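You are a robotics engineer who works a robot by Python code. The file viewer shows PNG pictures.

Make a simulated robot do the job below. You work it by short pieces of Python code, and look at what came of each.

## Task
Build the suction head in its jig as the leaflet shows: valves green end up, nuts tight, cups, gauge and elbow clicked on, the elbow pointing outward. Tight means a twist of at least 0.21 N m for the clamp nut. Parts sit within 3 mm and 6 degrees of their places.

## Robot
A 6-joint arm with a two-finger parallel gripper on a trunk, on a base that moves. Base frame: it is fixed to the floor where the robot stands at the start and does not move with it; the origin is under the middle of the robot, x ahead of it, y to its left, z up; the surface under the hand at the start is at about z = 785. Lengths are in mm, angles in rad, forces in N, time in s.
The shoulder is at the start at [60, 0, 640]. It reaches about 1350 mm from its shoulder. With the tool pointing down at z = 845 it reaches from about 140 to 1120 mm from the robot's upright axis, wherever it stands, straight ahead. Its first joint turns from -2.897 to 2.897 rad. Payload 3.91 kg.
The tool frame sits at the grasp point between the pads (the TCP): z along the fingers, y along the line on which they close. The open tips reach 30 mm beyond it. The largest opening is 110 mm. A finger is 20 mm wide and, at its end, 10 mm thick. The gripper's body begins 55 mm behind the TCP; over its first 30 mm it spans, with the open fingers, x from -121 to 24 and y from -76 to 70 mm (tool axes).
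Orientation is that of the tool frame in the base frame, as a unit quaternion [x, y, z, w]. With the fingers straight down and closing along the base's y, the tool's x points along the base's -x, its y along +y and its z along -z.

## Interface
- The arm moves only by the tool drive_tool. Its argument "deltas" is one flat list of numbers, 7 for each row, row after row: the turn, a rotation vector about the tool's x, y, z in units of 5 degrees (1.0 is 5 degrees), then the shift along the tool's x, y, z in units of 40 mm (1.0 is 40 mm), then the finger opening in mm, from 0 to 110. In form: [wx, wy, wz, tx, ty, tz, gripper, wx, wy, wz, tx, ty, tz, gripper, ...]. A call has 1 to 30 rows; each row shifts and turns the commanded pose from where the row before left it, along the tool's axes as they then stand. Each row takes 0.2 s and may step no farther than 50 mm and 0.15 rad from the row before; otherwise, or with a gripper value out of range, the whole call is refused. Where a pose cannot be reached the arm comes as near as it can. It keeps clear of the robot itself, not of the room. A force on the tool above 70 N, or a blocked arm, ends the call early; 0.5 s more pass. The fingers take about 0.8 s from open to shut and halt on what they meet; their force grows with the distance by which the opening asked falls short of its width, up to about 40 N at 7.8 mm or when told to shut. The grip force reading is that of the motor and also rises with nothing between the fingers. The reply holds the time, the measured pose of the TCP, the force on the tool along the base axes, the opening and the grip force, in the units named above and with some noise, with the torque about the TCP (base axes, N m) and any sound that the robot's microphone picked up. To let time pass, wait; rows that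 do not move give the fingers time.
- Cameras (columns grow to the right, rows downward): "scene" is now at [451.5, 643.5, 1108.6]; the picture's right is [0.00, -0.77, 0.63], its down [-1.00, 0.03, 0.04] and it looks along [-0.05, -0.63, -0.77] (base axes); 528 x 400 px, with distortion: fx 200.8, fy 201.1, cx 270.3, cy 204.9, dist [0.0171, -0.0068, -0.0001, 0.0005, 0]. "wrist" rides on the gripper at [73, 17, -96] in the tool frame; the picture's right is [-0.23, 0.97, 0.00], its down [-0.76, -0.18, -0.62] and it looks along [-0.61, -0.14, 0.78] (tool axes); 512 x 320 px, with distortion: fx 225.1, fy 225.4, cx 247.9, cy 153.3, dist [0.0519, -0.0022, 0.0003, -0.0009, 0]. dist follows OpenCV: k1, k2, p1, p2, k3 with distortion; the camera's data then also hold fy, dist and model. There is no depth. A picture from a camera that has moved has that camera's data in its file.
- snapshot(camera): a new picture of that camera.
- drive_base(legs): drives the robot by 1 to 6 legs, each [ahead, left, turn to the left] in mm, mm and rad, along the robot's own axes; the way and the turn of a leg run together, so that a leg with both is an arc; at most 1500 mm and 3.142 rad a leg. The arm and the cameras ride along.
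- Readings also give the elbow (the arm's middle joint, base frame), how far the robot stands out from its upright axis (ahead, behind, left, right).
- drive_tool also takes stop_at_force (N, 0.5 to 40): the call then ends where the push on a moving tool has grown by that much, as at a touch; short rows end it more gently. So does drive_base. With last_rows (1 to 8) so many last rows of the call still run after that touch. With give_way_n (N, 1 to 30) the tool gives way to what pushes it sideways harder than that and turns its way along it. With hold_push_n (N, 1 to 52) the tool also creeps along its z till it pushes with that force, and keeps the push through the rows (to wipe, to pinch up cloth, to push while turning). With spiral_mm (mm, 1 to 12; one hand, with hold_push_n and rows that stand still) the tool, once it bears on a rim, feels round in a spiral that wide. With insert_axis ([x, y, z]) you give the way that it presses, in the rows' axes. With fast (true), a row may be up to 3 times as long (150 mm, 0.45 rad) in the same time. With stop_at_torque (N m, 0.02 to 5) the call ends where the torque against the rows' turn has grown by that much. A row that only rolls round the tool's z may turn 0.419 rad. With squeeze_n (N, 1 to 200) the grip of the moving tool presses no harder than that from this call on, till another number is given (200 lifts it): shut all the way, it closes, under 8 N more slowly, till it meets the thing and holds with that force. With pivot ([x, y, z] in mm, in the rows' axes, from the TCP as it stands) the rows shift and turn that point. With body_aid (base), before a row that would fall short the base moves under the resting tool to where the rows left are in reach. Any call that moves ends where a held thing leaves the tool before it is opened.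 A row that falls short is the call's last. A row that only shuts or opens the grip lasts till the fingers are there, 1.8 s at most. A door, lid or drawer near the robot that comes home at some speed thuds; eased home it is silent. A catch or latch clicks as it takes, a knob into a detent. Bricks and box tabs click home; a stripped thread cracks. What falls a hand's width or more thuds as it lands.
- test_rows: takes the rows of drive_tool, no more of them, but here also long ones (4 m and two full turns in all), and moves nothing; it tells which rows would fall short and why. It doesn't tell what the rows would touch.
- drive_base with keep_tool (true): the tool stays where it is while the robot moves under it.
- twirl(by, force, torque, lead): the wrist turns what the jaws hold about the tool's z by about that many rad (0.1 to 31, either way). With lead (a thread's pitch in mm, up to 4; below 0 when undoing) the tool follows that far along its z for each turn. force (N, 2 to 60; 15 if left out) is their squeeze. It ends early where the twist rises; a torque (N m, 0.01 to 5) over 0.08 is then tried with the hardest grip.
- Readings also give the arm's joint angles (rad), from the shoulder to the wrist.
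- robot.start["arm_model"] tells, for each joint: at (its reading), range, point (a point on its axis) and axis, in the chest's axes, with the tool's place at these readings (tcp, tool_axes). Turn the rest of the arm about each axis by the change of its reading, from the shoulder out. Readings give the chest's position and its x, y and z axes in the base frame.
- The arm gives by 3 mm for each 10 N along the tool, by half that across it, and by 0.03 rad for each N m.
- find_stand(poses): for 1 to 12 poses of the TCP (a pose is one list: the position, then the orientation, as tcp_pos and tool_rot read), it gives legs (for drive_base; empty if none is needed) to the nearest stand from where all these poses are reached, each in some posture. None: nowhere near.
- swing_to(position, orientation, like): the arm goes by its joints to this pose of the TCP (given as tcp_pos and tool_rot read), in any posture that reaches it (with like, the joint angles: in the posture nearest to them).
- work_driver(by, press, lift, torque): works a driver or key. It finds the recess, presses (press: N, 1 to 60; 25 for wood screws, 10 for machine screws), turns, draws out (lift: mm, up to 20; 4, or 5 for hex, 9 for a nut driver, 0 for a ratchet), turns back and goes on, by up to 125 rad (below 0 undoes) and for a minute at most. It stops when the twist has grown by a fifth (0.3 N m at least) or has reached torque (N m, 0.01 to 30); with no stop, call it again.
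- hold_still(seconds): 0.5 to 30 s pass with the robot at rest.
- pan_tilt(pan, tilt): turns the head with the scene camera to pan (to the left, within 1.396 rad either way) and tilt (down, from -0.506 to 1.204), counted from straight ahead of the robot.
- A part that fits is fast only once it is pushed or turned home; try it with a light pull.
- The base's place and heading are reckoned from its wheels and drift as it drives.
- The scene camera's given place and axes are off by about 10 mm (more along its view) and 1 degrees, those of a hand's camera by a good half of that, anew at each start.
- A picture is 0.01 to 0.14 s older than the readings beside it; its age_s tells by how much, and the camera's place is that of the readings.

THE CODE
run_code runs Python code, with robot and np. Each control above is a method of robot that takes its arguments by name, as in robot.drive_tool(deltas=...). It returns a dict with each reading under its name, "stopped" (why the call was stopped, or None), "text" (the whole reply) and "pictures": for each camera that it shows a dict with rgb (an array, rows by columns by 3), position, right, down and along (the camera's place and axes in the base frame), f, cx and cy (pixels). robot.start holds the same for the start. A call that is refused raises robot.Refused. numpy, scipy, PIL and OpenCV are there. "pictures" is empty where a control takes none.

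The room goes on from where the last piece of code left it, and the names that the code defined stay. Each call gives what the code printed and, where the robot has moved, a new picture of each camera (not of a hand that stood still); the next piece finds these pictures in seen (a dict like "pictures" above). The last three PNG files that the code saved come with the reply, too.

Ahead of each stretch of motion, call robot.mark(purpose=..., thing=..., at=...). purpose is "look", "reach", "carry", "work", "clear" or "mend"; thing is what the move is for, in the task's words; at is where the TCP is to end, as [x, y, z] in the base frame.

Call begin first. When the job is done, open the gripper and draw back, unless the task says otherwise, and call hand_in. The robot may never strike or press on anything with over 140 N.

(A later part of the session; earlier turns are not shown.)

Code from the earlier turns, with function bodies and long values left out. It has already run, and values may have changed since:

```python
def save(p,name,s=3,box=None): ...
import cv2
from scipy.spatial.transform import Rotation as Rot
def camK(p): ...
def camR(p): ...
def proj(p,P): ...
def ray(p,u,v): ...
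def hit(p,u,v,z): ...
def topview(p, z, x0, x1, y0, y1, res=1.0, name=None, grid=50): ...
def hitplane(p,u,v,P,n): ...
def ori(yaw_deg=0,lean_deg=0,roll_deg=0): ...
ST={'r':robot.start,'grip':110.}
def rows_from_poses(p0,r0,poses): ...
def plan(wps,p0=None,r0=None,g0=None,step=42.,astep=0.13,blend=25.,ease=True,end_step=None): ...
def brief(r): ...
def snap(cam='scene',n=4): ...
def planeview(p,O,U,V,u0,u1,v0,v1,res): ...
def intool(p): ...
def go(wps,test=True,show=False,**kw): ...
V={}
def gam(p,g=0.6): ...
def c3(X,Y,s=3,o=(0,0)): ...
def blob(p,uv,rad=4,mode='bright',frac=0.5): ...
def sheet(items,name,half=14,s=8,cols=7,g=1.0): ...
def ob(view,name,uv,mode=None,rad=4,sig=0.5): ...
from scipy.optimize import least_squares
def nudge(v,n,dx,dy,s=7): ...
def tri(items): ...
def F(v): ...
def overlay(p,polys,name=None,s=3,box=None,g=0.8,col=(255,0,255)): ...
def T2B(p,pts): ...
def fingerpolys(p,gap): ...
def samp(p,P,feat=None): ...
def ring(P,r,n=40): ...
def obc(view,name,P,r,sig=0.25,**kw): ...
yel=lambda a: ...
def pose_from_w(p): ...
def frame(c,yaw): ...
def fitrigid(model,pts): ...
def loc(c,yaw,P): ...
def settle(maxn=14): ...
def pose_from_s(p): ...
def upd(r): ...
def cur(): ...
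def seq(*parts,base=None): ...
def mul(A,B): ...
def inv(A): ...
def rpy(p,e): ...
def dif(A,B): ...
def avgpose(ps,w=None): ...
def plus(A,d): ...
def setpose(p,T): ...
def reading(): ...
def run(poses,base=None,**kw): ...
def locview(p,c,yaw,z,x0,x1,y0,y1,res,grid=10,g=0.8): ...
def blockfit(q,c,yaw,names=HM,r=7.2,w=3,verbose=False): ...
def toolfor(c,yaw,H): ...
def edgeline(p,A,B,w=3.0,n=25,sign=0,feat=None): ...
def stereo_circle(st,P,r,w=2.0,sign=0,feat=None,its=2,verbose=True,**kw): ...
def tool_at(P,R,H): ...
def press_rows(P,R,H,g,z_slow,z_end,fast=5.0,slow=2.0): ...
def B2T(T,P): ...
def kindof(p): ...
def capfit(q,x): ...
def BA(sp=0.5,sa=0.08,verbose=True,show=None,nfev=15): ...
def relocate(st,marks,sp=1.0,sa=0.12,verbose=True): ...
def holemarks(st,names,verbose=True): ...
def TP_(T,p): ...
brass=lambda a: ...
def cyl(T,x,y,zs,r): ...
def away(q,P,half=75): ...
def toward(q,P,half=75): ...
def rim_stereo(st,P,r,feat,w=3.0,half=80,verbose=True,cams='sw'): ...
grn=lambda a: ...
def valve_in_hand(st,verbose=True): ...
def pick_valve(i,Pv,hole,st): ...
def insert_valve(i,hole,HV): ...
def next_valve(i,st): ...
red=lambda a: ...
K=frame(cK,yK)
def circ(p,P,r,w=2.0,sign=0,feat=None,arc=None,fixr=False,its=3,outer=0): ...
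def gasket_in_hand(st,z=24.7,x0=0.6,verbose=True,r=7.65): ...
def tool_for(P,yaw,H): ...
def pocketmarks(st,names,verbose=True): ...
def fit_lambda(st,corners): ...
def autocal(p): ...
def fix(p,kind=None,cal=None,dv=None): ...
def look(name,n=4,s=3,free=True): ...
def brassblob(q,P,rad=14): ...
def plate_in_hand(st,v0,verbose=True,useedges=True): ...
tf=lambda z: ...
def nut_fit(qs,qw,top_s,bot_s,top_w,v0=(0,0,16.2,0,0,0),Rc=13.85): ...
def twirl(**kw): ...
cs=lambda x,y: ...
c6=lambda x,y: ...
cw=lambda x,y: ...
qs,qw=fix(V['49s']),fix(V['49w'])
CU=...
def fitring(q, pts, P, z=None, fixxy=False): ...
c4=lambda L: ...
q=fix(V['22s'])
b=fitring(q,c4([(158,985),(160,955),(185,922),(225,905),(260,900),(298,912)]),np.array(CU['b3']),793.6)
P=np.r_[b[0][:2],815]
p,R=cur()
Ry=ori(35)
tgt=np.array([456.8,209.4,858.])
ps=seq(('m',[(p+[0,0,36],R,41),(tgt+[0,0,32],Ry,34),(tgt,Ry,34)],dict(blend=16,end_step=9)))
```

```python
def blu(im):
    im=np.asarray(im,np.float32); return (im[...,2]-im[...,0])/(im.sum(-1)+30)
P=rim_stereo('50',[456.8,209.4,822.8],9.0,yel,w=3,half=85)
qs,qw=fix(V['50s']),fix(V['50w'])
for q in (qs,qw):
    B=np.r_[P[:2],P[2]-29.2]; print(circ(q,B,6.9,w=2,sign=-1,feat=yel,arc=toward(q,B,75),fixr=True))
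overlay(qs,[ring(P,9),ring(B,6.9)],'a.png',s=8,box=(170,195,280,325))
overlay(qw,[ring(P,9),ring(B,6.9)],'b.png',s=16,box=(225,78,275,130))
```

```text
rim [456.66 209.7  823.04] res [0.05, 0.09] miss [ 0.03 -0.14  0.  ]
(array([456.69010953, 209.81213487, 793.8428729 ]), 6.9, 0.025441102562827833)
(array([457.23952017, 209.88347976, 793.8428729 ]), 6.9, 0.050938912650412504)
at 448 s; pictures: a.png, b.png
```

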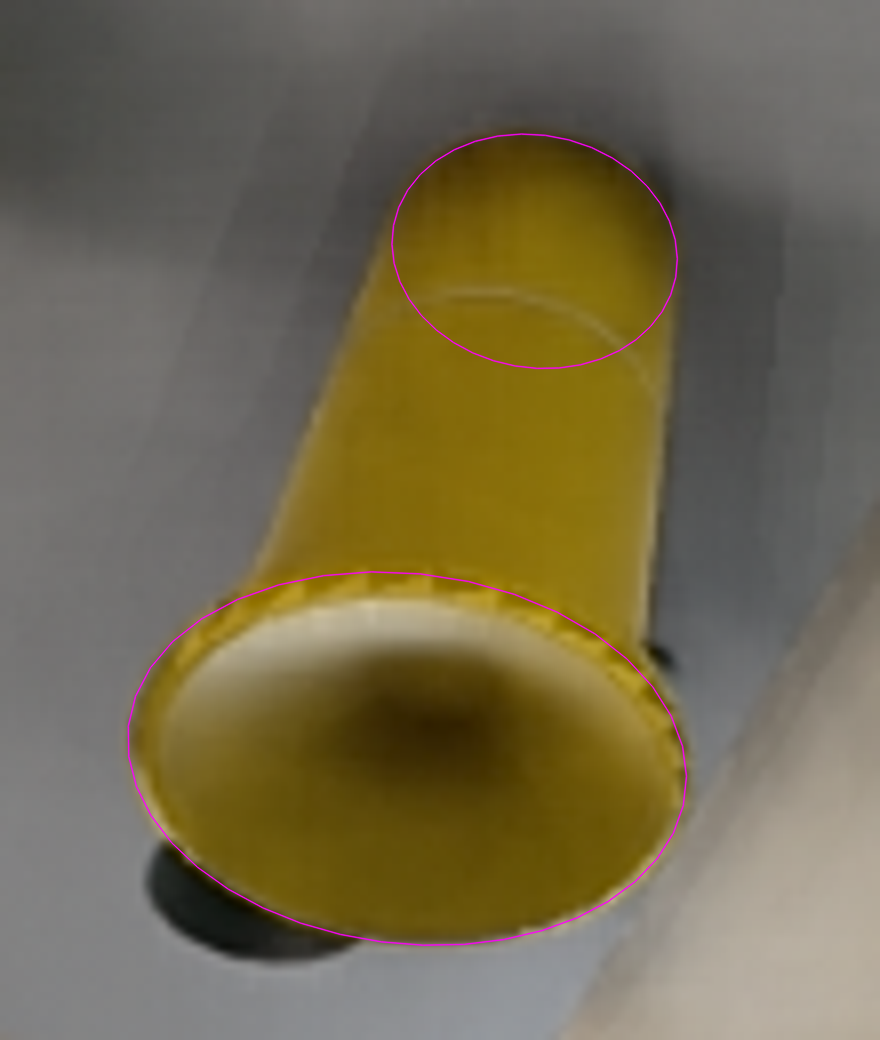

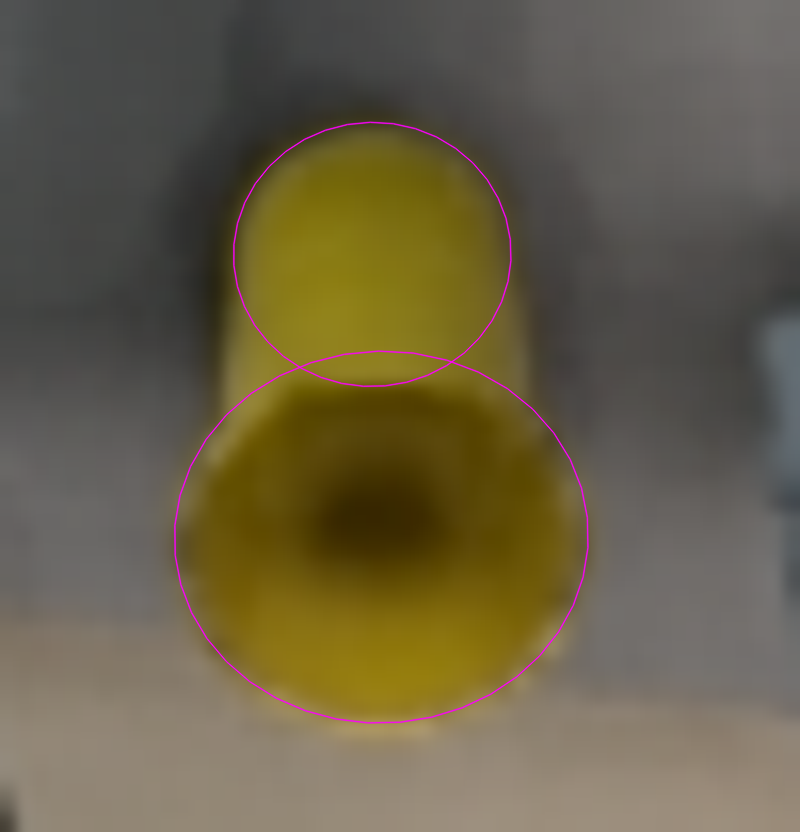

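```python
G=np.r_[P[:2],P[2]+12]
robot.mark(purpose='reach',thing='yellow cup',at=G.tolist())
r=run(seq(('m',[(G,Ry,28)],dict(step=10,end_step=4)),('g',20),('g',5)))
look('51',free=False)
```

```text
t 450.5 tcp [457.6 209.5 835.2] rpy [-0.07 -0.22 35.02] F [1.0, 0.3, 0.3] T [-0.01, -0.01, 0.01] gap 15.4 gf 39.0 stop None
    mean force: [0.0, 0.17, 0.33] | joints allow a turn about the tool's z of: [3.142, -2.793]
    read-aim [ 0.94 -0.2   0.16  0.07 -0.22  0.02]
pose [457.1  209.65 834.91] rpy [-0.09 -0.13 35.01] spread [0.9 0.4 0.4]
at 451 s; pictures: scene, wrist, s.png, w.png
```

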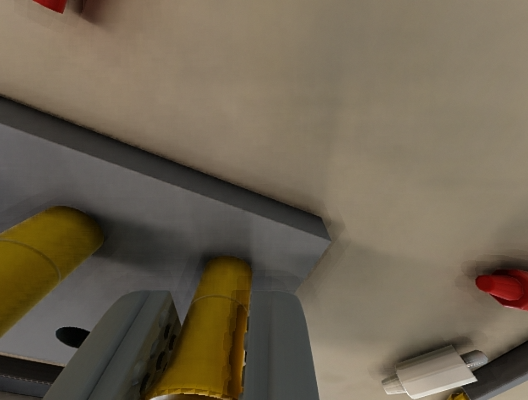

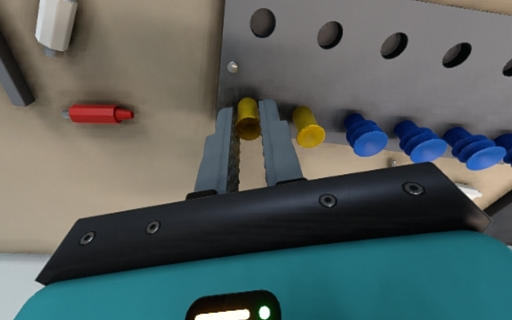

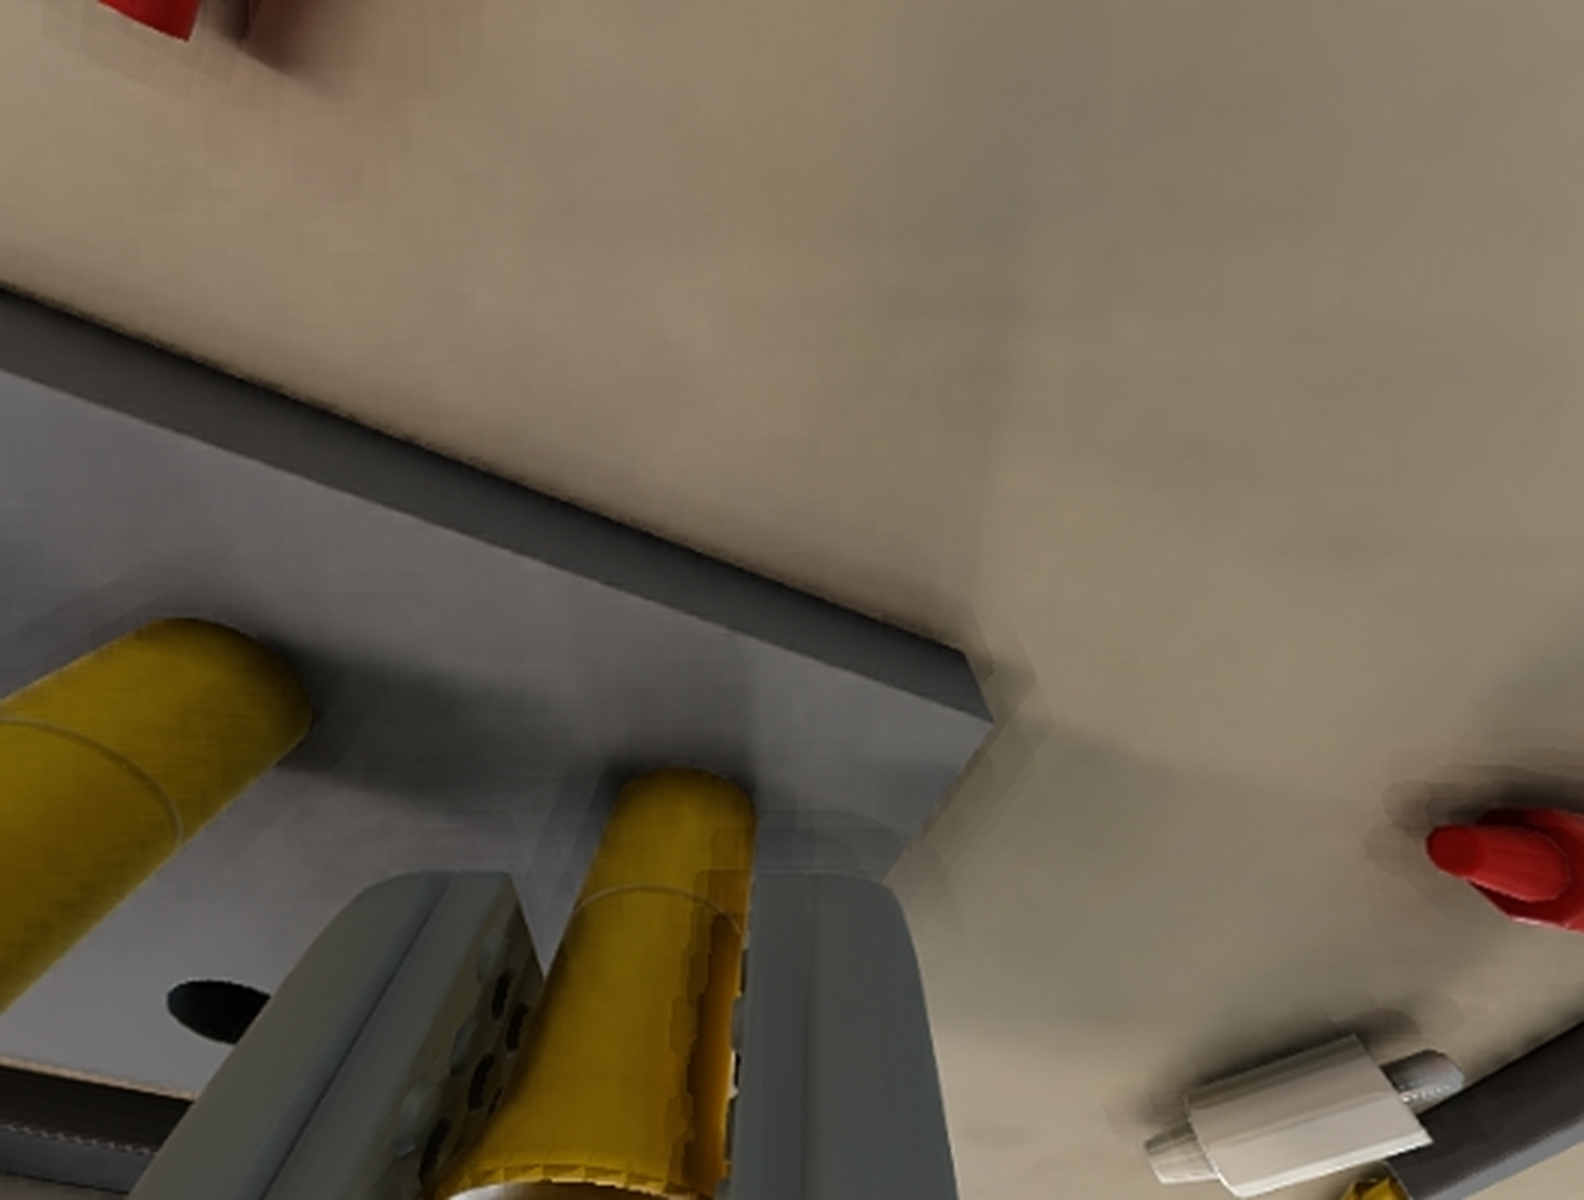

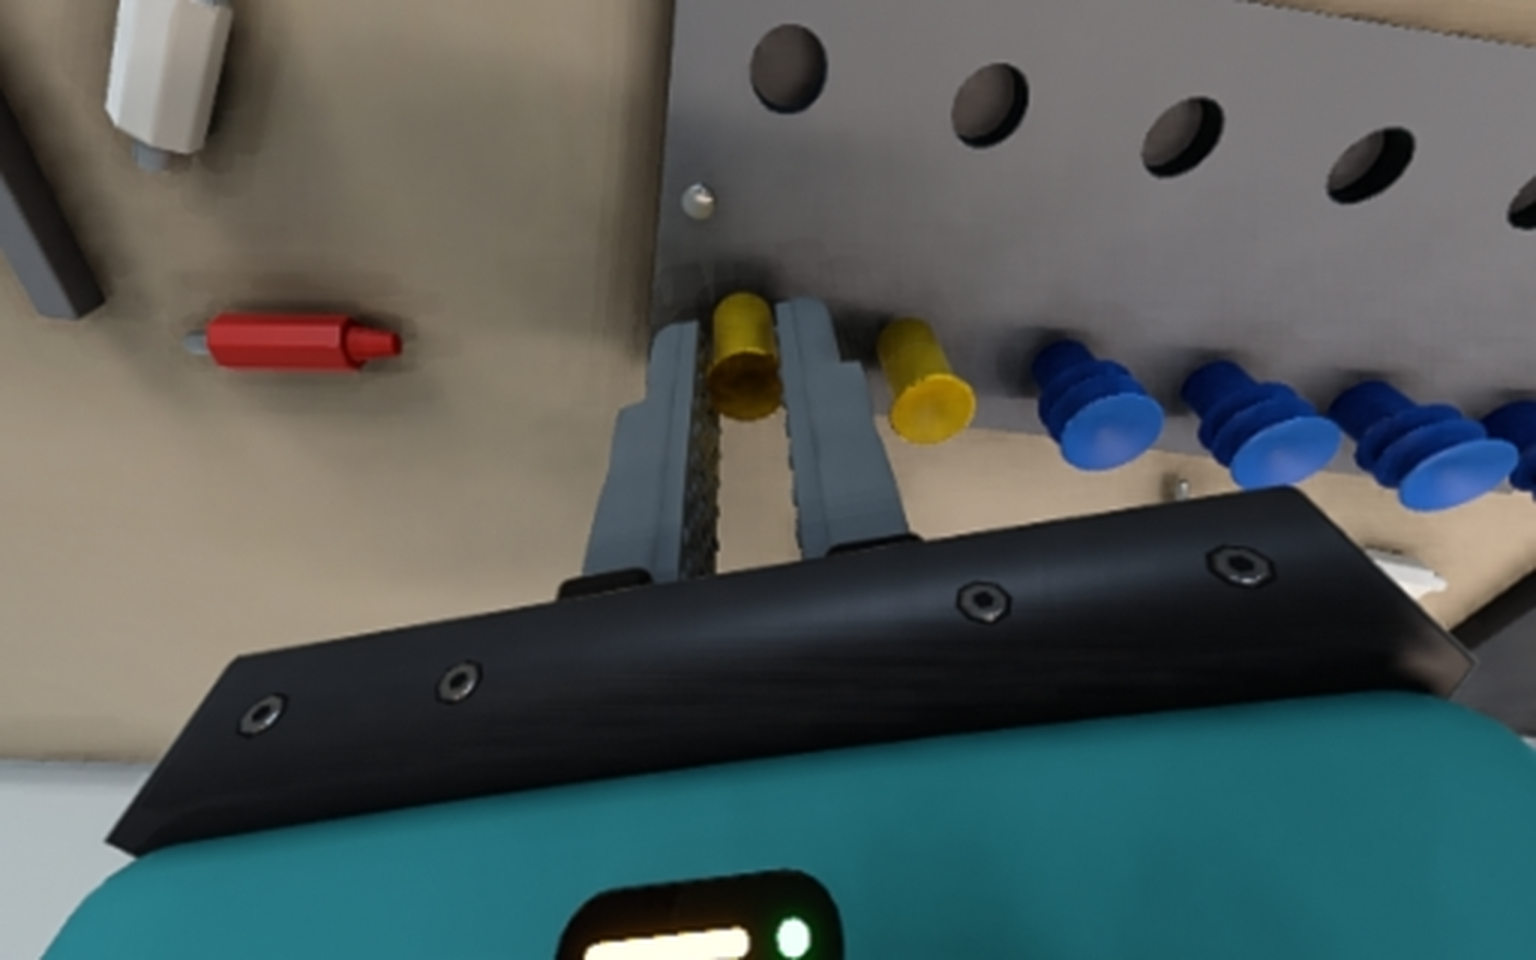

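```python
NOFF=np.array([0.3,0.8,0])
def NP(x,y,z=32.6): return K(np.array([x,y,z])+NOFF)
N=NP(0,-16); Hh=np.r_[N[:2],900.]
p,R=cur()
robot.mark(purpose='carry',thing='yellow cup',at=Hh.tolist())
ps=seq(('m',[(p+[0,0,16],R,5)],dict(step=8,ease=False)),('m',[(p+[0,0,62],Ry,5),(Hh+[40,-6,10],Ry,5),(Hh,Ry,5)],dict(blend=25,end_step=9)))
print(len(ps)); r=run(ps); look('52')
```

```text
11
t 453.2 tcp [269.6 258.  901.2] rpy [ 0.18 -0.18 35.02] F [0.1, -0.3, -0.2] T [0.0, 0.01, 0.0] gap 15.4 gf 38.4 stop None
    joints allow a turn about the tool's z of: [2.618, -3.142]
    read-aim [-0.72 -0.11  1.2   0.25 -0.04  0.02]
pose [269.19 257.43 900.74] rpy [ 0.16 -0.06 35.03] spread [1.9 0.9 1.5] meas-cmd [-2.49 -1.62 -3.41  0.75 -0.65 -0.34]
at 453 s; pictures: scene, wrist, s.png, w.png
```

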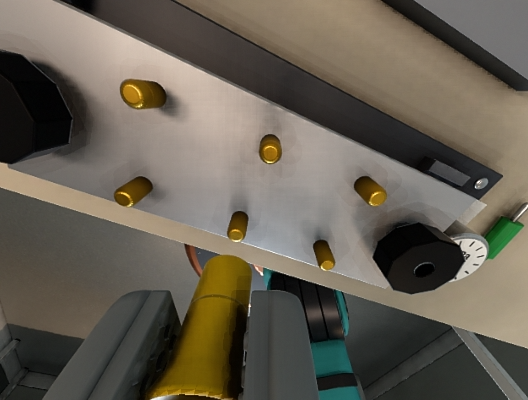

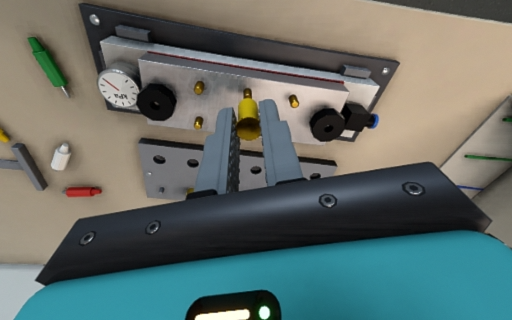

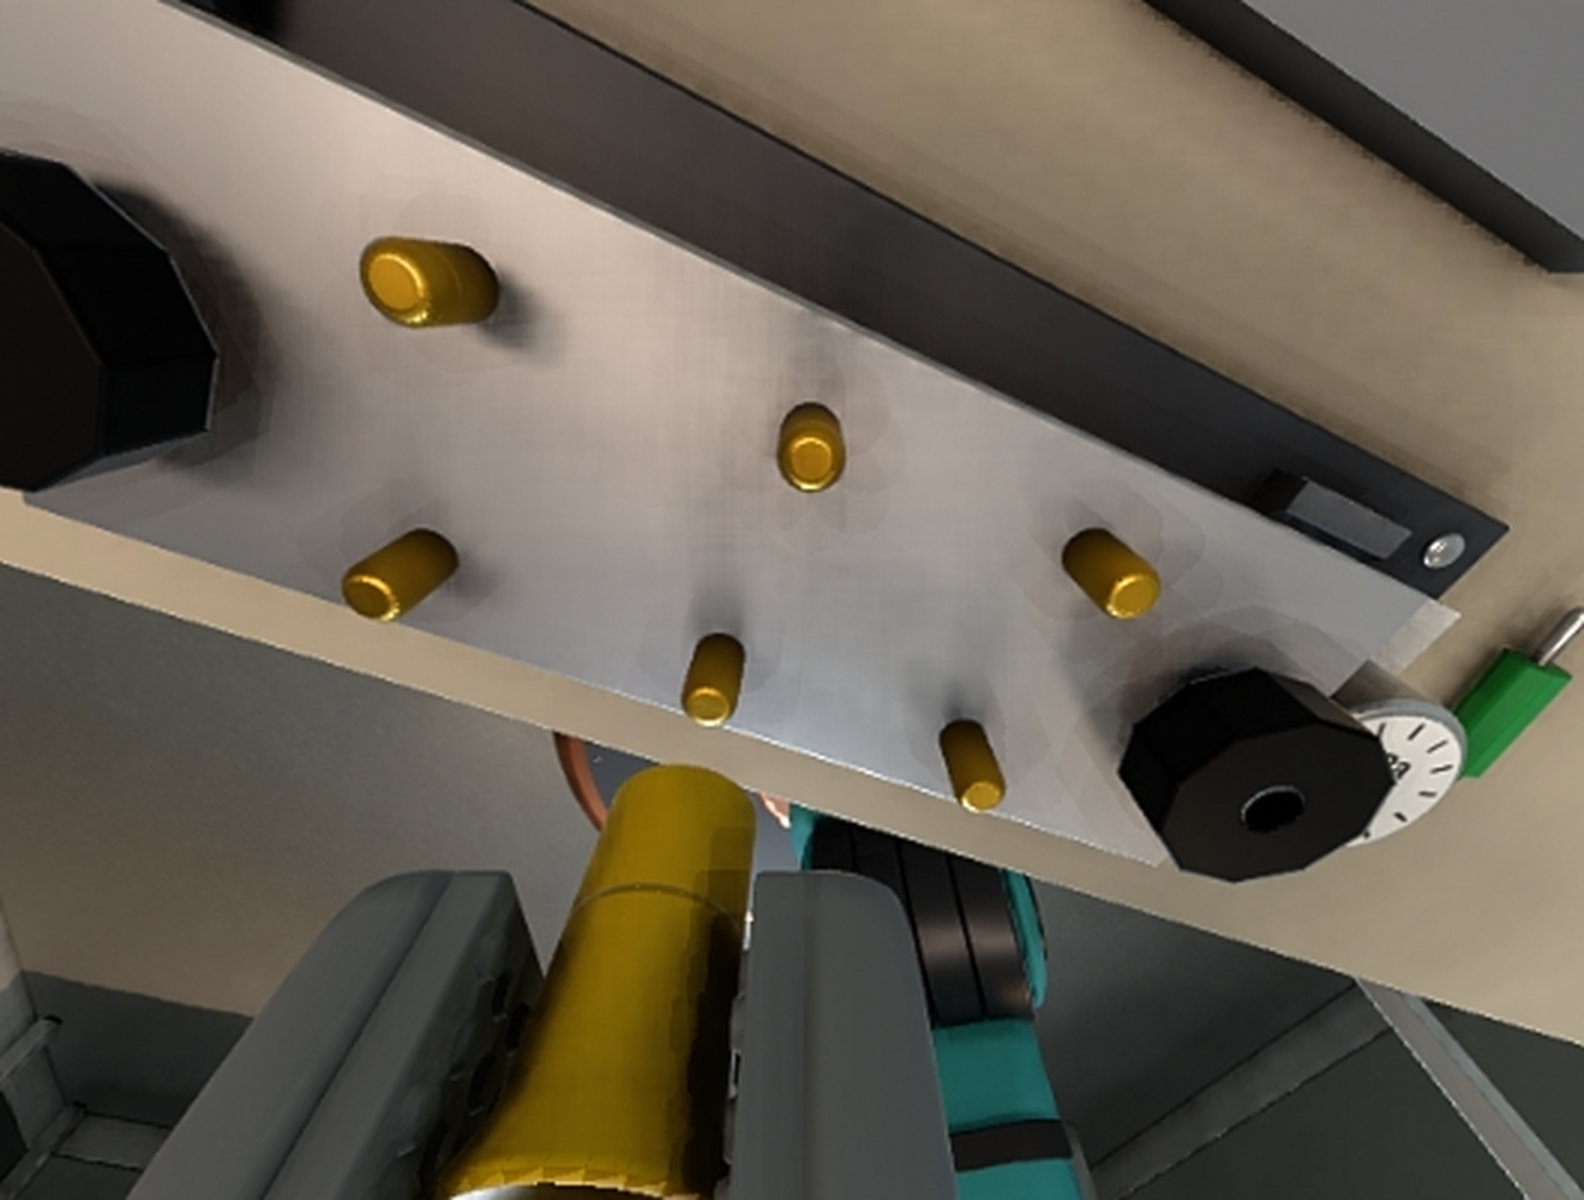

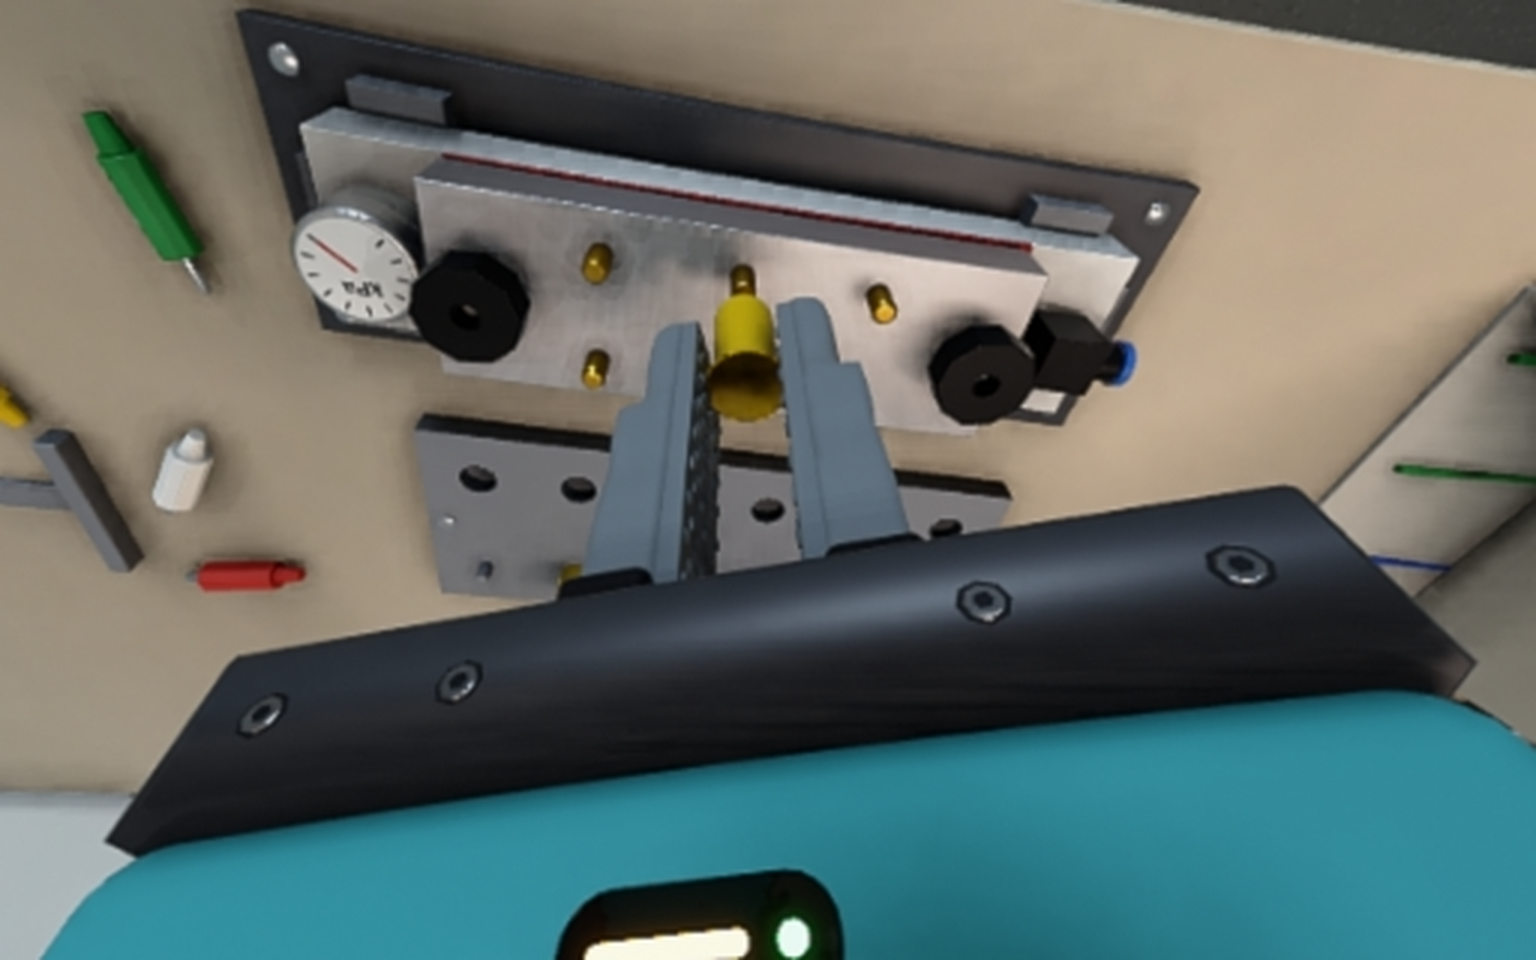

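```python
def hullc(uv):
    h=cv2.convexHull(np.asarray(uv,np.float32)); M=cv2.moments(h); return np.array([M['m10']/M['m00'],M['m01']/M['m00']]),M['m00']
_th=np.radians(np.arange(0,360,10.)); _D=np.stack([np.cos(_th),np.sin(_th),0*_th],1)
def nipmodel(B,r=3.5,h=11.6):
    return np.vstack([B+_D*r,B+_D*r+[0,0,h-2.0],B+_D*(r-0.6)+[0,0,h-0.5],B+_D*(r-1.2)+[0,0,h]])
def blob(q,uv0,rad,thr=0.2):
    im=q['rgb'].astype(np.float32); f=((im[...,0]-im[...,2])/(im.sum(2)+30)).astype(np.float32); u,v=uv0
    g=np.arange(-rad*6,rad*6+1)/6; X,Y=np.meshgrid(g+u,g+v); a=cv2.remap(f,X.astype(np.float32),Y.astype(np.float32),cv2.INTER_CUBIC)
    m=(a>thr).astype(np.uint8); n,lab=cv2.connectedComponents(m); c=len(g)//2; w=len(g)//6
    sub=lab[c-w:c+w,c-w:c+w]; 
    if not (sub>0).any(): return None
    k=np.bincount(sub[sub>0]).argmax(); pts=cv2.findNonZero((lab==k).astype(np.uint8)).reshape(-1,2)/6+[u+g[0],v+g[0]]
    return hullc(pts)
def platefit(st,use,show=True):
    obs=[]
    for c,L in use.items():
        q=fix(V[st+c])
        for x,y in L:
            uv,A=hullc(proj(q,nipmodel(NP(x,y,21.05)))); b=blob(q,uv,int(np.sqrt(A)*1.3)+3)
            if b is None or abs(b[1]/A-1)>0.3: print('skip',c,x,y,None if b is None else round(b[1]/A,2)); continue
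            obs.append((q,c,x,y,b[0],b[1]/A))
    def pos(v,x,y,z): return K(Rot.from_euler('z',v[3],degrees=True).apply([x,y,z])+v[:3])
    f=lambda v:np.concatenate([hullc(proj(q,nipmodel(pos(v,x,y,21.05))))[0]-uv for q,c,x,y,uv,a in obs]+[[v[2]/2,v[3]/2]])
    s=least_squares(f,np.r_[NOFF,0],diff_step=None,x_scale=1,jac=lambda v:np.stack([(f(v+d)-f(v-d))/0.2 for d in np.eye(4)*0.1],1),loss='soft_l1',f_scale=0.5)
    print('plate',s.x.round(2)); 
    for o_,e in zip(obs,s.fun[:-2].reshape(-1,2)): print('  ',o_[1:4],e.round(2),round(o_[5],2))
    return lambda x,y,z=32.65:pos(s.x,x,y,z)
ALL=[(x,y) for x in (-38,0,38) for y in (-16,16)]
NPf=platefit('52',{'s':ALL,'w':[(38,-16),(38,16),(-38,-16)]})
def cupfoot(st,feat,r=6.9,H0=(0,0,41.2)):
    qs,qw=fix(V[st+'s']),fix(V[st+'w']); T=qs['tcp']; B=TP_(T,np.array(H0,float)); w=2.5
    for i in range(3):
        cs_=[circ(q,B,r,w=w,sign=-1,feat=feat,arc=toward(q,B,70),fixr=True) for q in (qs,qw)]
        B=tri([(q,proj(q,c[0])[0]) for q,c in zip((qs,qw),cs_)]); w=max(1,w*0.6)
    H=B2T(T,B); print('foot in hand',H.round(2),'res',[round(c[2],2) for c in cs_],'miss',(cs_[0][0]-cs_[1][0]).round(2)); return H,B
yeln=lambda a:(a[...,0]+a[...,1]-2*a[...,2])/(a.sum(-1)+40)
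HC,B=cupfoot('52',yel); HC_,B_=cupfoot('52',yeln); cupfoot('51',yel)
qs,qw=fix(V['52s']),fix(V['52w'])
N=NPf(0,-16); print(N,B)
overlay(qs,[ring(B,6.9),ring(B-[0,0,-13.1],7),ring(N,2.3),ring(N-[0,0,11.6],3.5)],'a.png',s=9,box=(175,200,285,330))
overlay(qw,[ring(B,6.9),ring(B+[0,0,29.2],9),ring(N,2.3),ring(N-[0,0,11.6],3.5)],'b.png',s=14,box=(225,80,275,145))
```

```text
plate [0.31 0.33 1.23 0.24]
   ('s', -38, -16) [ 0.17 -0.08] 0.98
   ('s', -38, 16) [ 0.02 -0.06] 1.0
   ('s', 0, -16) [0.01 0.23] 0.92
   ('s', 0, 16) [-0.15 -0.33] 0.97
   ('s', 38, -16) [-0.01  0.15] 0.94
   ('s', 38, 16) [0.07 0.08] 0.98
   ('w', 38, -16) [ 0.16 -0.07] 0.82
   ('w', 38, 16) [ 0.17 -0.06] 0.79
   ('w', -38, -16) [-0.13 -0.3 ] 0.82
foot in hand [ 0.13 -0.22 40.71] res [0.02, 0.16] miss [ 0.02 -0.01  0.  ]
foot in hand [-0.27 -0.32 40.23] res [0.04, 0.13] miss [-0.04 -0.04  0.  ]
foot in hand [ 0.58 -0.24 40.85] res [0.02, 0.02] miss [ 0.02 -0.08  0.  ]
[269.87347506 257.92871133 843.81974064] [269.1803102  257.29190915 860.02453203]
at 453 s; pictures: a.png, b.png
```

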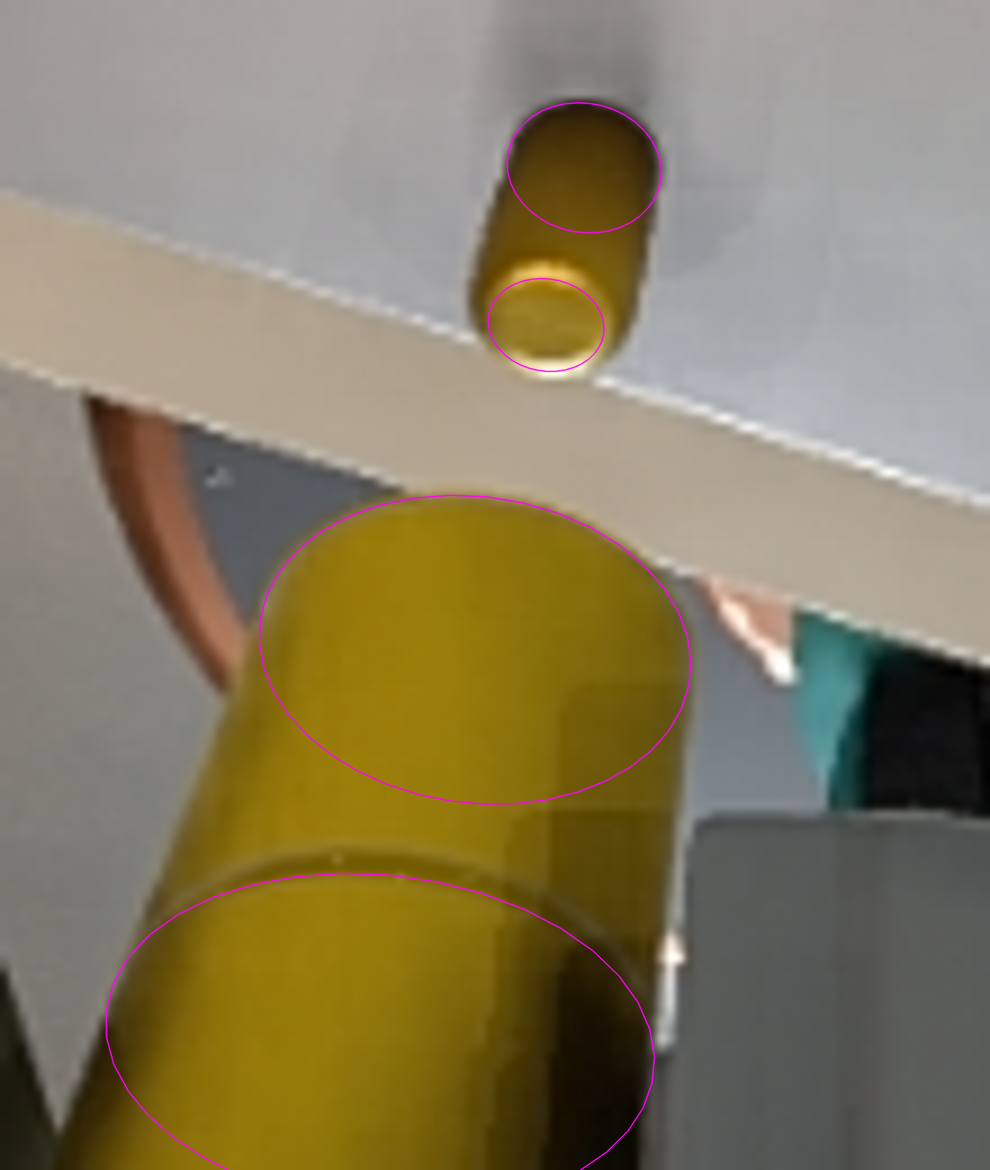

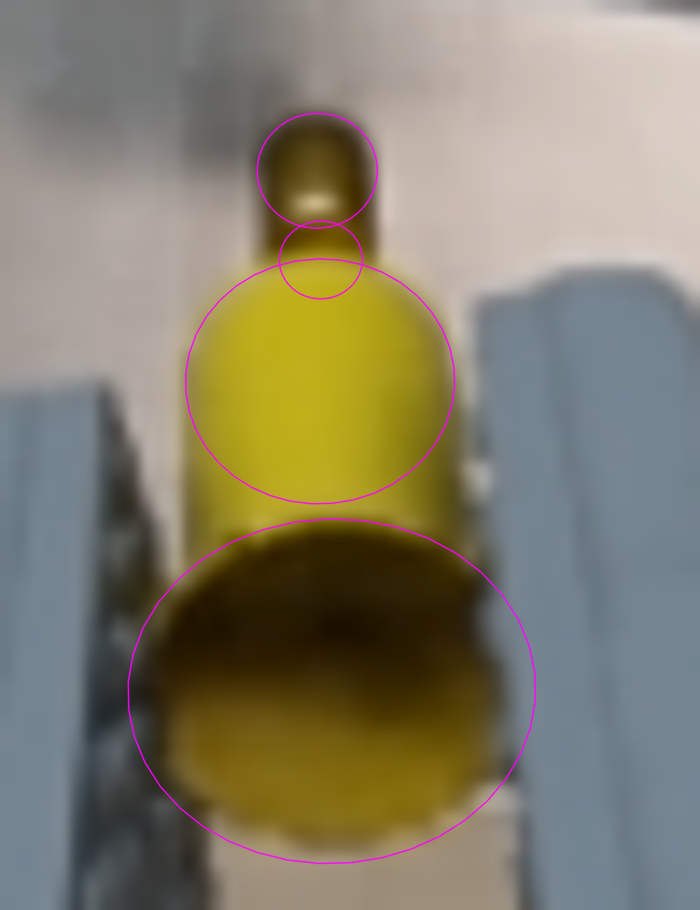

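```python
HC=np.array([0.3,-0.25,40.9]); zp=NPf(0,-16,21.05)[2]
robot.mark(purpose='work',thing='yellow cup',at=tool_at([N[0],N[1],zp],Ry,HC).tolist())
ps=press_rows(N,Ry,HC,5,N[2]+3,zp-8,fast=4.5,slow=1.8); print(len(ps))
r=run(ps,stop_at_force=22); print(r['text'])
look('53',free=False)
print('foot z',TP_(cur(),HC)[2],'plate',zp)
```

```text
16
t 456.8 tcp [270.6 258.  871.9] rpy [ 0.33 -0.1  35.02] F [2.3, -1.1, 17.1] T [0.12, 0.18, -0.01] gap 15.4 gf 39.1 stop None
    joints allow a turn about the tool's z of: [2.618, -3.142] | heard: snap
    read-aim [ 0.62 -0.31  6.78  0.33  0.1   0.02]
time_s: 456.8
tcp_pos: [270.6, 258.0, 871.9]
tool_rot: [-0.301, 0.954, 0.003, 0.0]
force: [2.3, -1.1, 17.1]
torque: [0.12, 0.18, -0.01]
finger_gap: 15.4
finger_force: 39.1
joint angles: [-0.887, -0.428, 0.0, 2.304, 0.003, 1.26, 0.274]
elbow: [-70.4, -159.4, 1198.4]
joints allow a turn about the tool's z of: [2.618, -3.142]
robot x, y, heading: [0.9, -0.3, -0.001]
stands out: [381.0, 305.0, 349.0, 305.0]
chest position: [59.8, -0.8, 639.5]
chest axes: [[1.0, 0.0, -0.0007], [0.0, 1.0, 0.0004], [0.0007, -0.0004, 1.0]]
head pan, tilt: [0.0, 0.497]
heard: snap
pose [270.43 258.12 871.94] rpy [ 0.3  -0.1  35.08] spread [0.7 0.7 0.7]
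foot z 831.0375891468482 plate 832.2197406363691
at 457 s; pictures: scene, wrist, s.png, w.png
```

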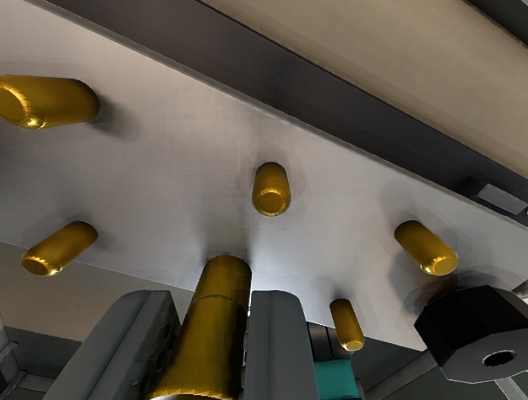

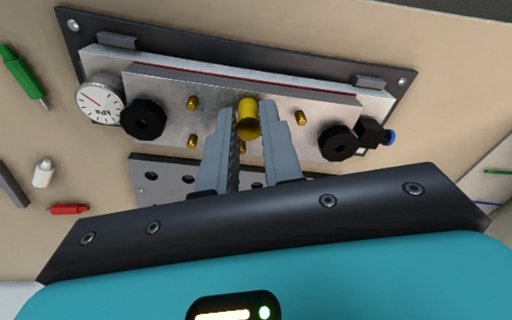

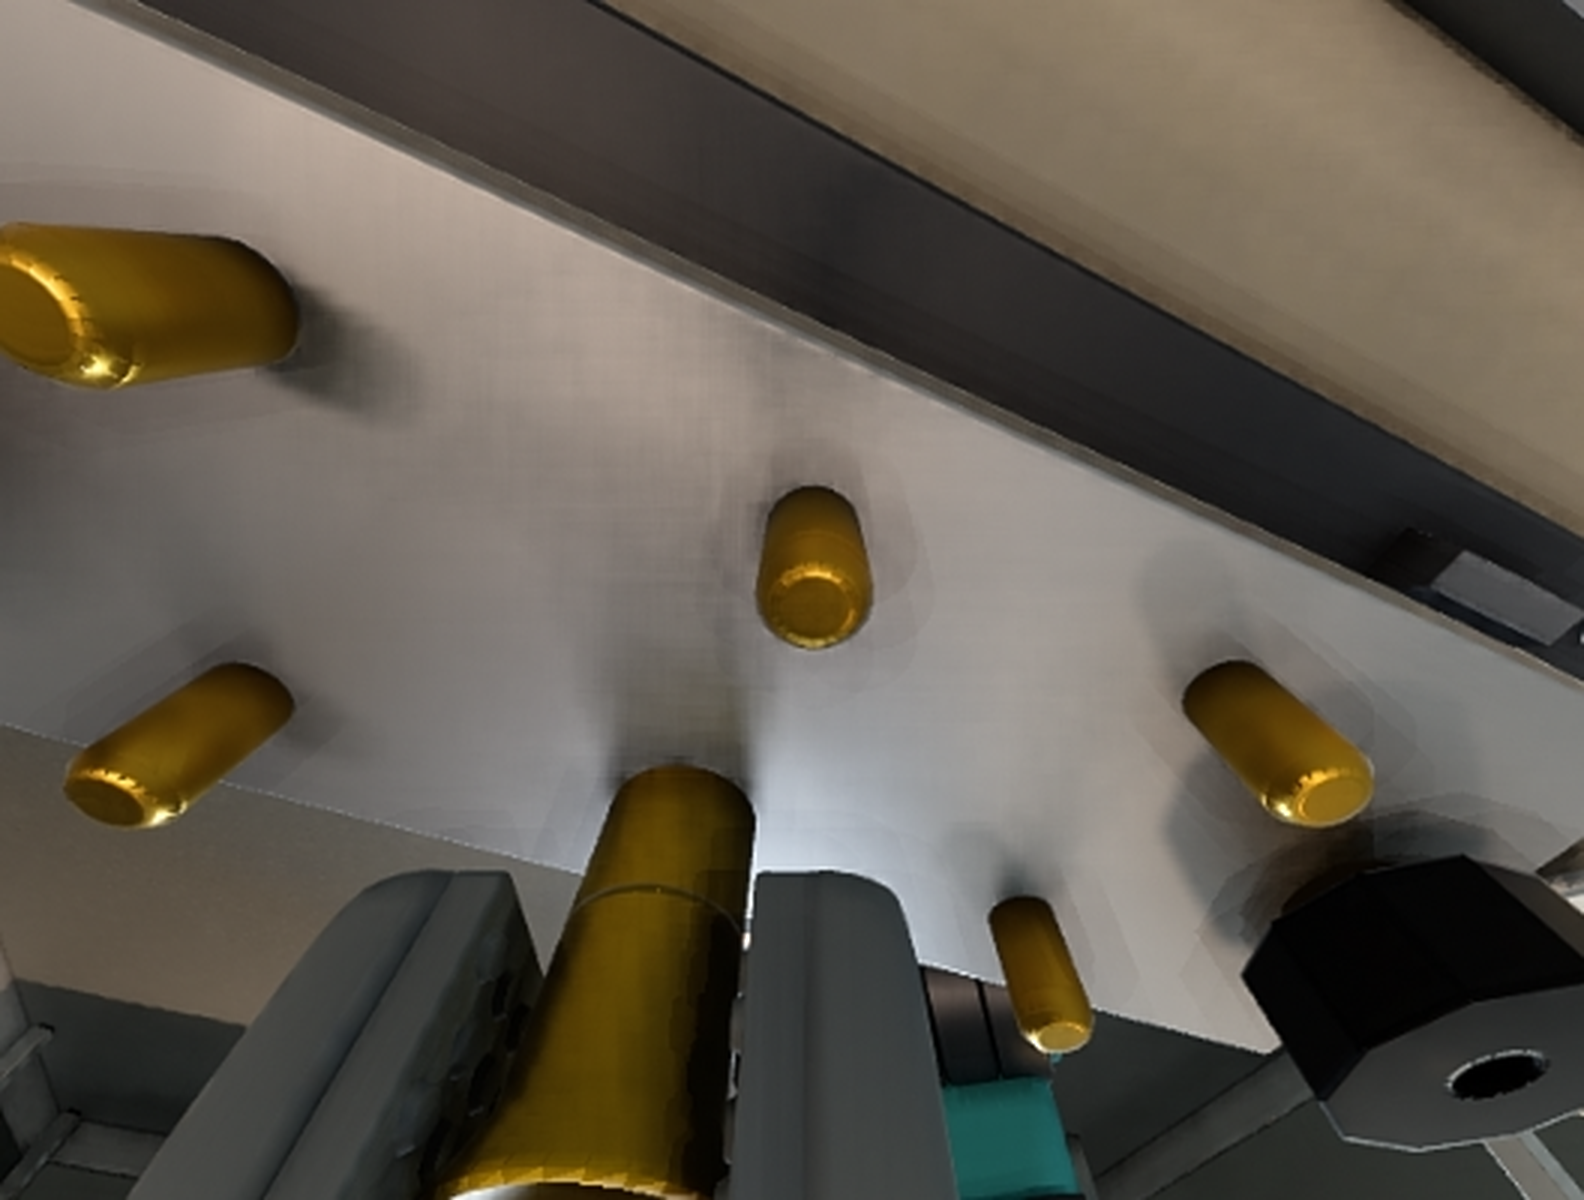

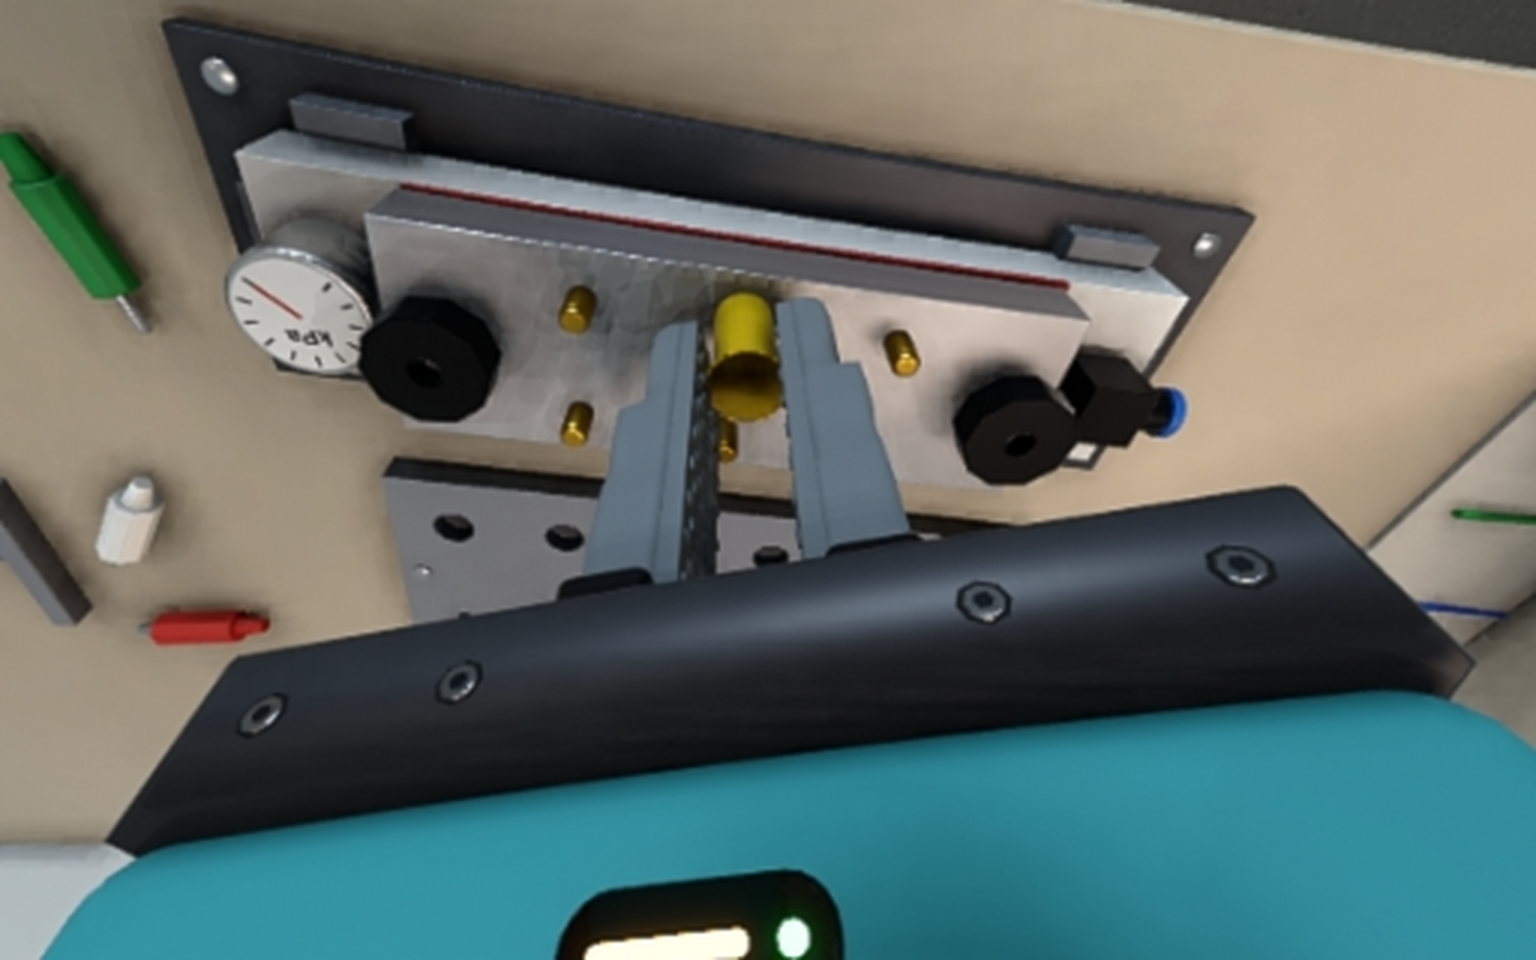

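```python
def lightpull(Fz,extra=1.2):
    b=ST['aim']; g=ST['grip']; d=Fz*0.315+extra
    robot.mark(purpose='work',thing=THING,at=[float(x) for x in cur()[0]])
    ps=[(b[0]+[0,0,d*0.6],b[1],g),(b[0]+[0,0,d],b[1],g)]+[(b[0]+[0,0,d],b[1],g)]*3
    return run(ps,base=b)
THING='yellow cup'
r=lightpull(17.1)
```

```text
t 457.9 tcp [270.6 258.  871.9] rpy [ 0.33 -0.1  35.02] F [1.8, 1.1, -0.7] T [0.2, 0.1, 0.0] gap 15.4 gf 38.8 stop None
    mean force: [0.93, 0.94, -0.08] | joints allow a turn about the tool's z of: [2.618, -3.142]
    read-aim [ 0.62 -0.31  0.19  0.33  0.1   0.02]
at 458 s; pictures: scene, wrist
```

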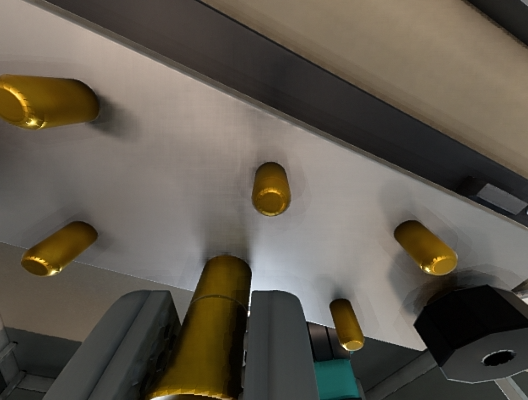

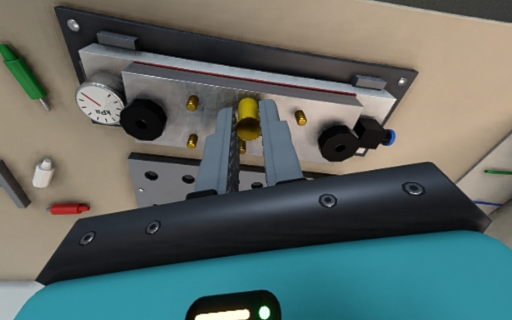

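```python
r=lightpull(0,1.3)
def lightpull(Fz,extra=1.3):
    b=ST['aim']; g=ST['grip']; d=Fz*0.385+extra
    robot.mark(purpose='work',thing=THING,at=[float(x) for x in cur()[0]])
    ps=[(b[0]+[0,0,d*0.6],b[1],g)]+[(b[0]+[0,0,d],b[1],g)]*4
    return run(ps,base=b)
def leave_to(tgt,Rn,gap,nextthing,up=34,gopen=23):
    b=ST['aim']; p,R=b
    robot.mark(purpose='clear',thing=THING,at=(p+[0,0,up]).tolist())
    ps=seq(('g',gopen),('m',[(p+[0,0,up],R,gopen+1),(tgt+[0,0,38],Rn,gap),(tgt,Rn,gap)],dict(blend=12,end_step=9)),base=b)
    return b,ps
if r['mean force'][2]<-1.5:
    tgt=np.array([448.0,248.7,858.])
    b,ps=leave_to(tgt,Ry,32,'yellow cup')
    run(ps[:1],base=b)
    robot.mark(purpose='reach',thing='second yellow cup',at=tgt.tolist())
    print(len(ps),[np.round(x[0]).tolist() for x in ps]); r=run(ps[1:],base=b); look('54')
```

```text
t 459.0 tcp [270.6 257.8 871.9] rpy [ 0.33 -0.1  35.02] F [0.0, 2.1, -3.3] T [0.19, 0.1, -0.04] gap 15.4 gf 38.5 stop None
    mean force: [0.13, 1.16, -3.4] | joints allow a turn about the tool's z of: [2.618, -3.142]
    read-aim [ 0.62 -0.51 -1.11  0.33  0.1   0.02]
t 459.9 tcp [270.4 257.9 873.6] rpy [ 0.36  0.01 35.02] F [-0.2, 0.5, 0.3] T [-0.04, -0.01, 0.01] gap 23.5 gf 0.1 stop None
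    mean force: [0.12, 0.15, -1.05] | joints allow a turn about the tool's z of: [2.618, -3.142]
    read-aim [ 0.42 -0.41  0.59  0.29  0.21  0.02]
10 [[270.0, 258.0, 873.0], [270.0, 258.0, 891.0], [289.0, 257.0, 906.0], [329.0, 255.0, 903.0], [368.0, 253.0, 901.0], [407.0, 251.0, 899.0], [438.0, 249.0, 897.0], [448.0, 249.0, 883.0], [448.0, 249.0, 866.0], [448.0, 249.0, 858.0]]
t 462.5 tcp [449.  249.2 858. ] rpy [ 0.14  0.07 34.91] F [-0.1, 0.6, -0.5] T [-0.03, -0.01, 0.0] gap 31.1 gf 0.1 stop None
    joints allow a turn about the tool's z of: [2.967, -2.967]
    read-aim [ 1.    0.5   0.    0.07  0.14 -0.09]
pose [448.48 249.16 857.9 ] rpy [ 0.05  0.13 34.93] spread [0.6 0.2 2.1] meas-cmd [-0.96 -1.89 -0.7   0.66 -0.43 -0.45]
at 462 s; pictures: scene, wrist, s.png, w.png
```

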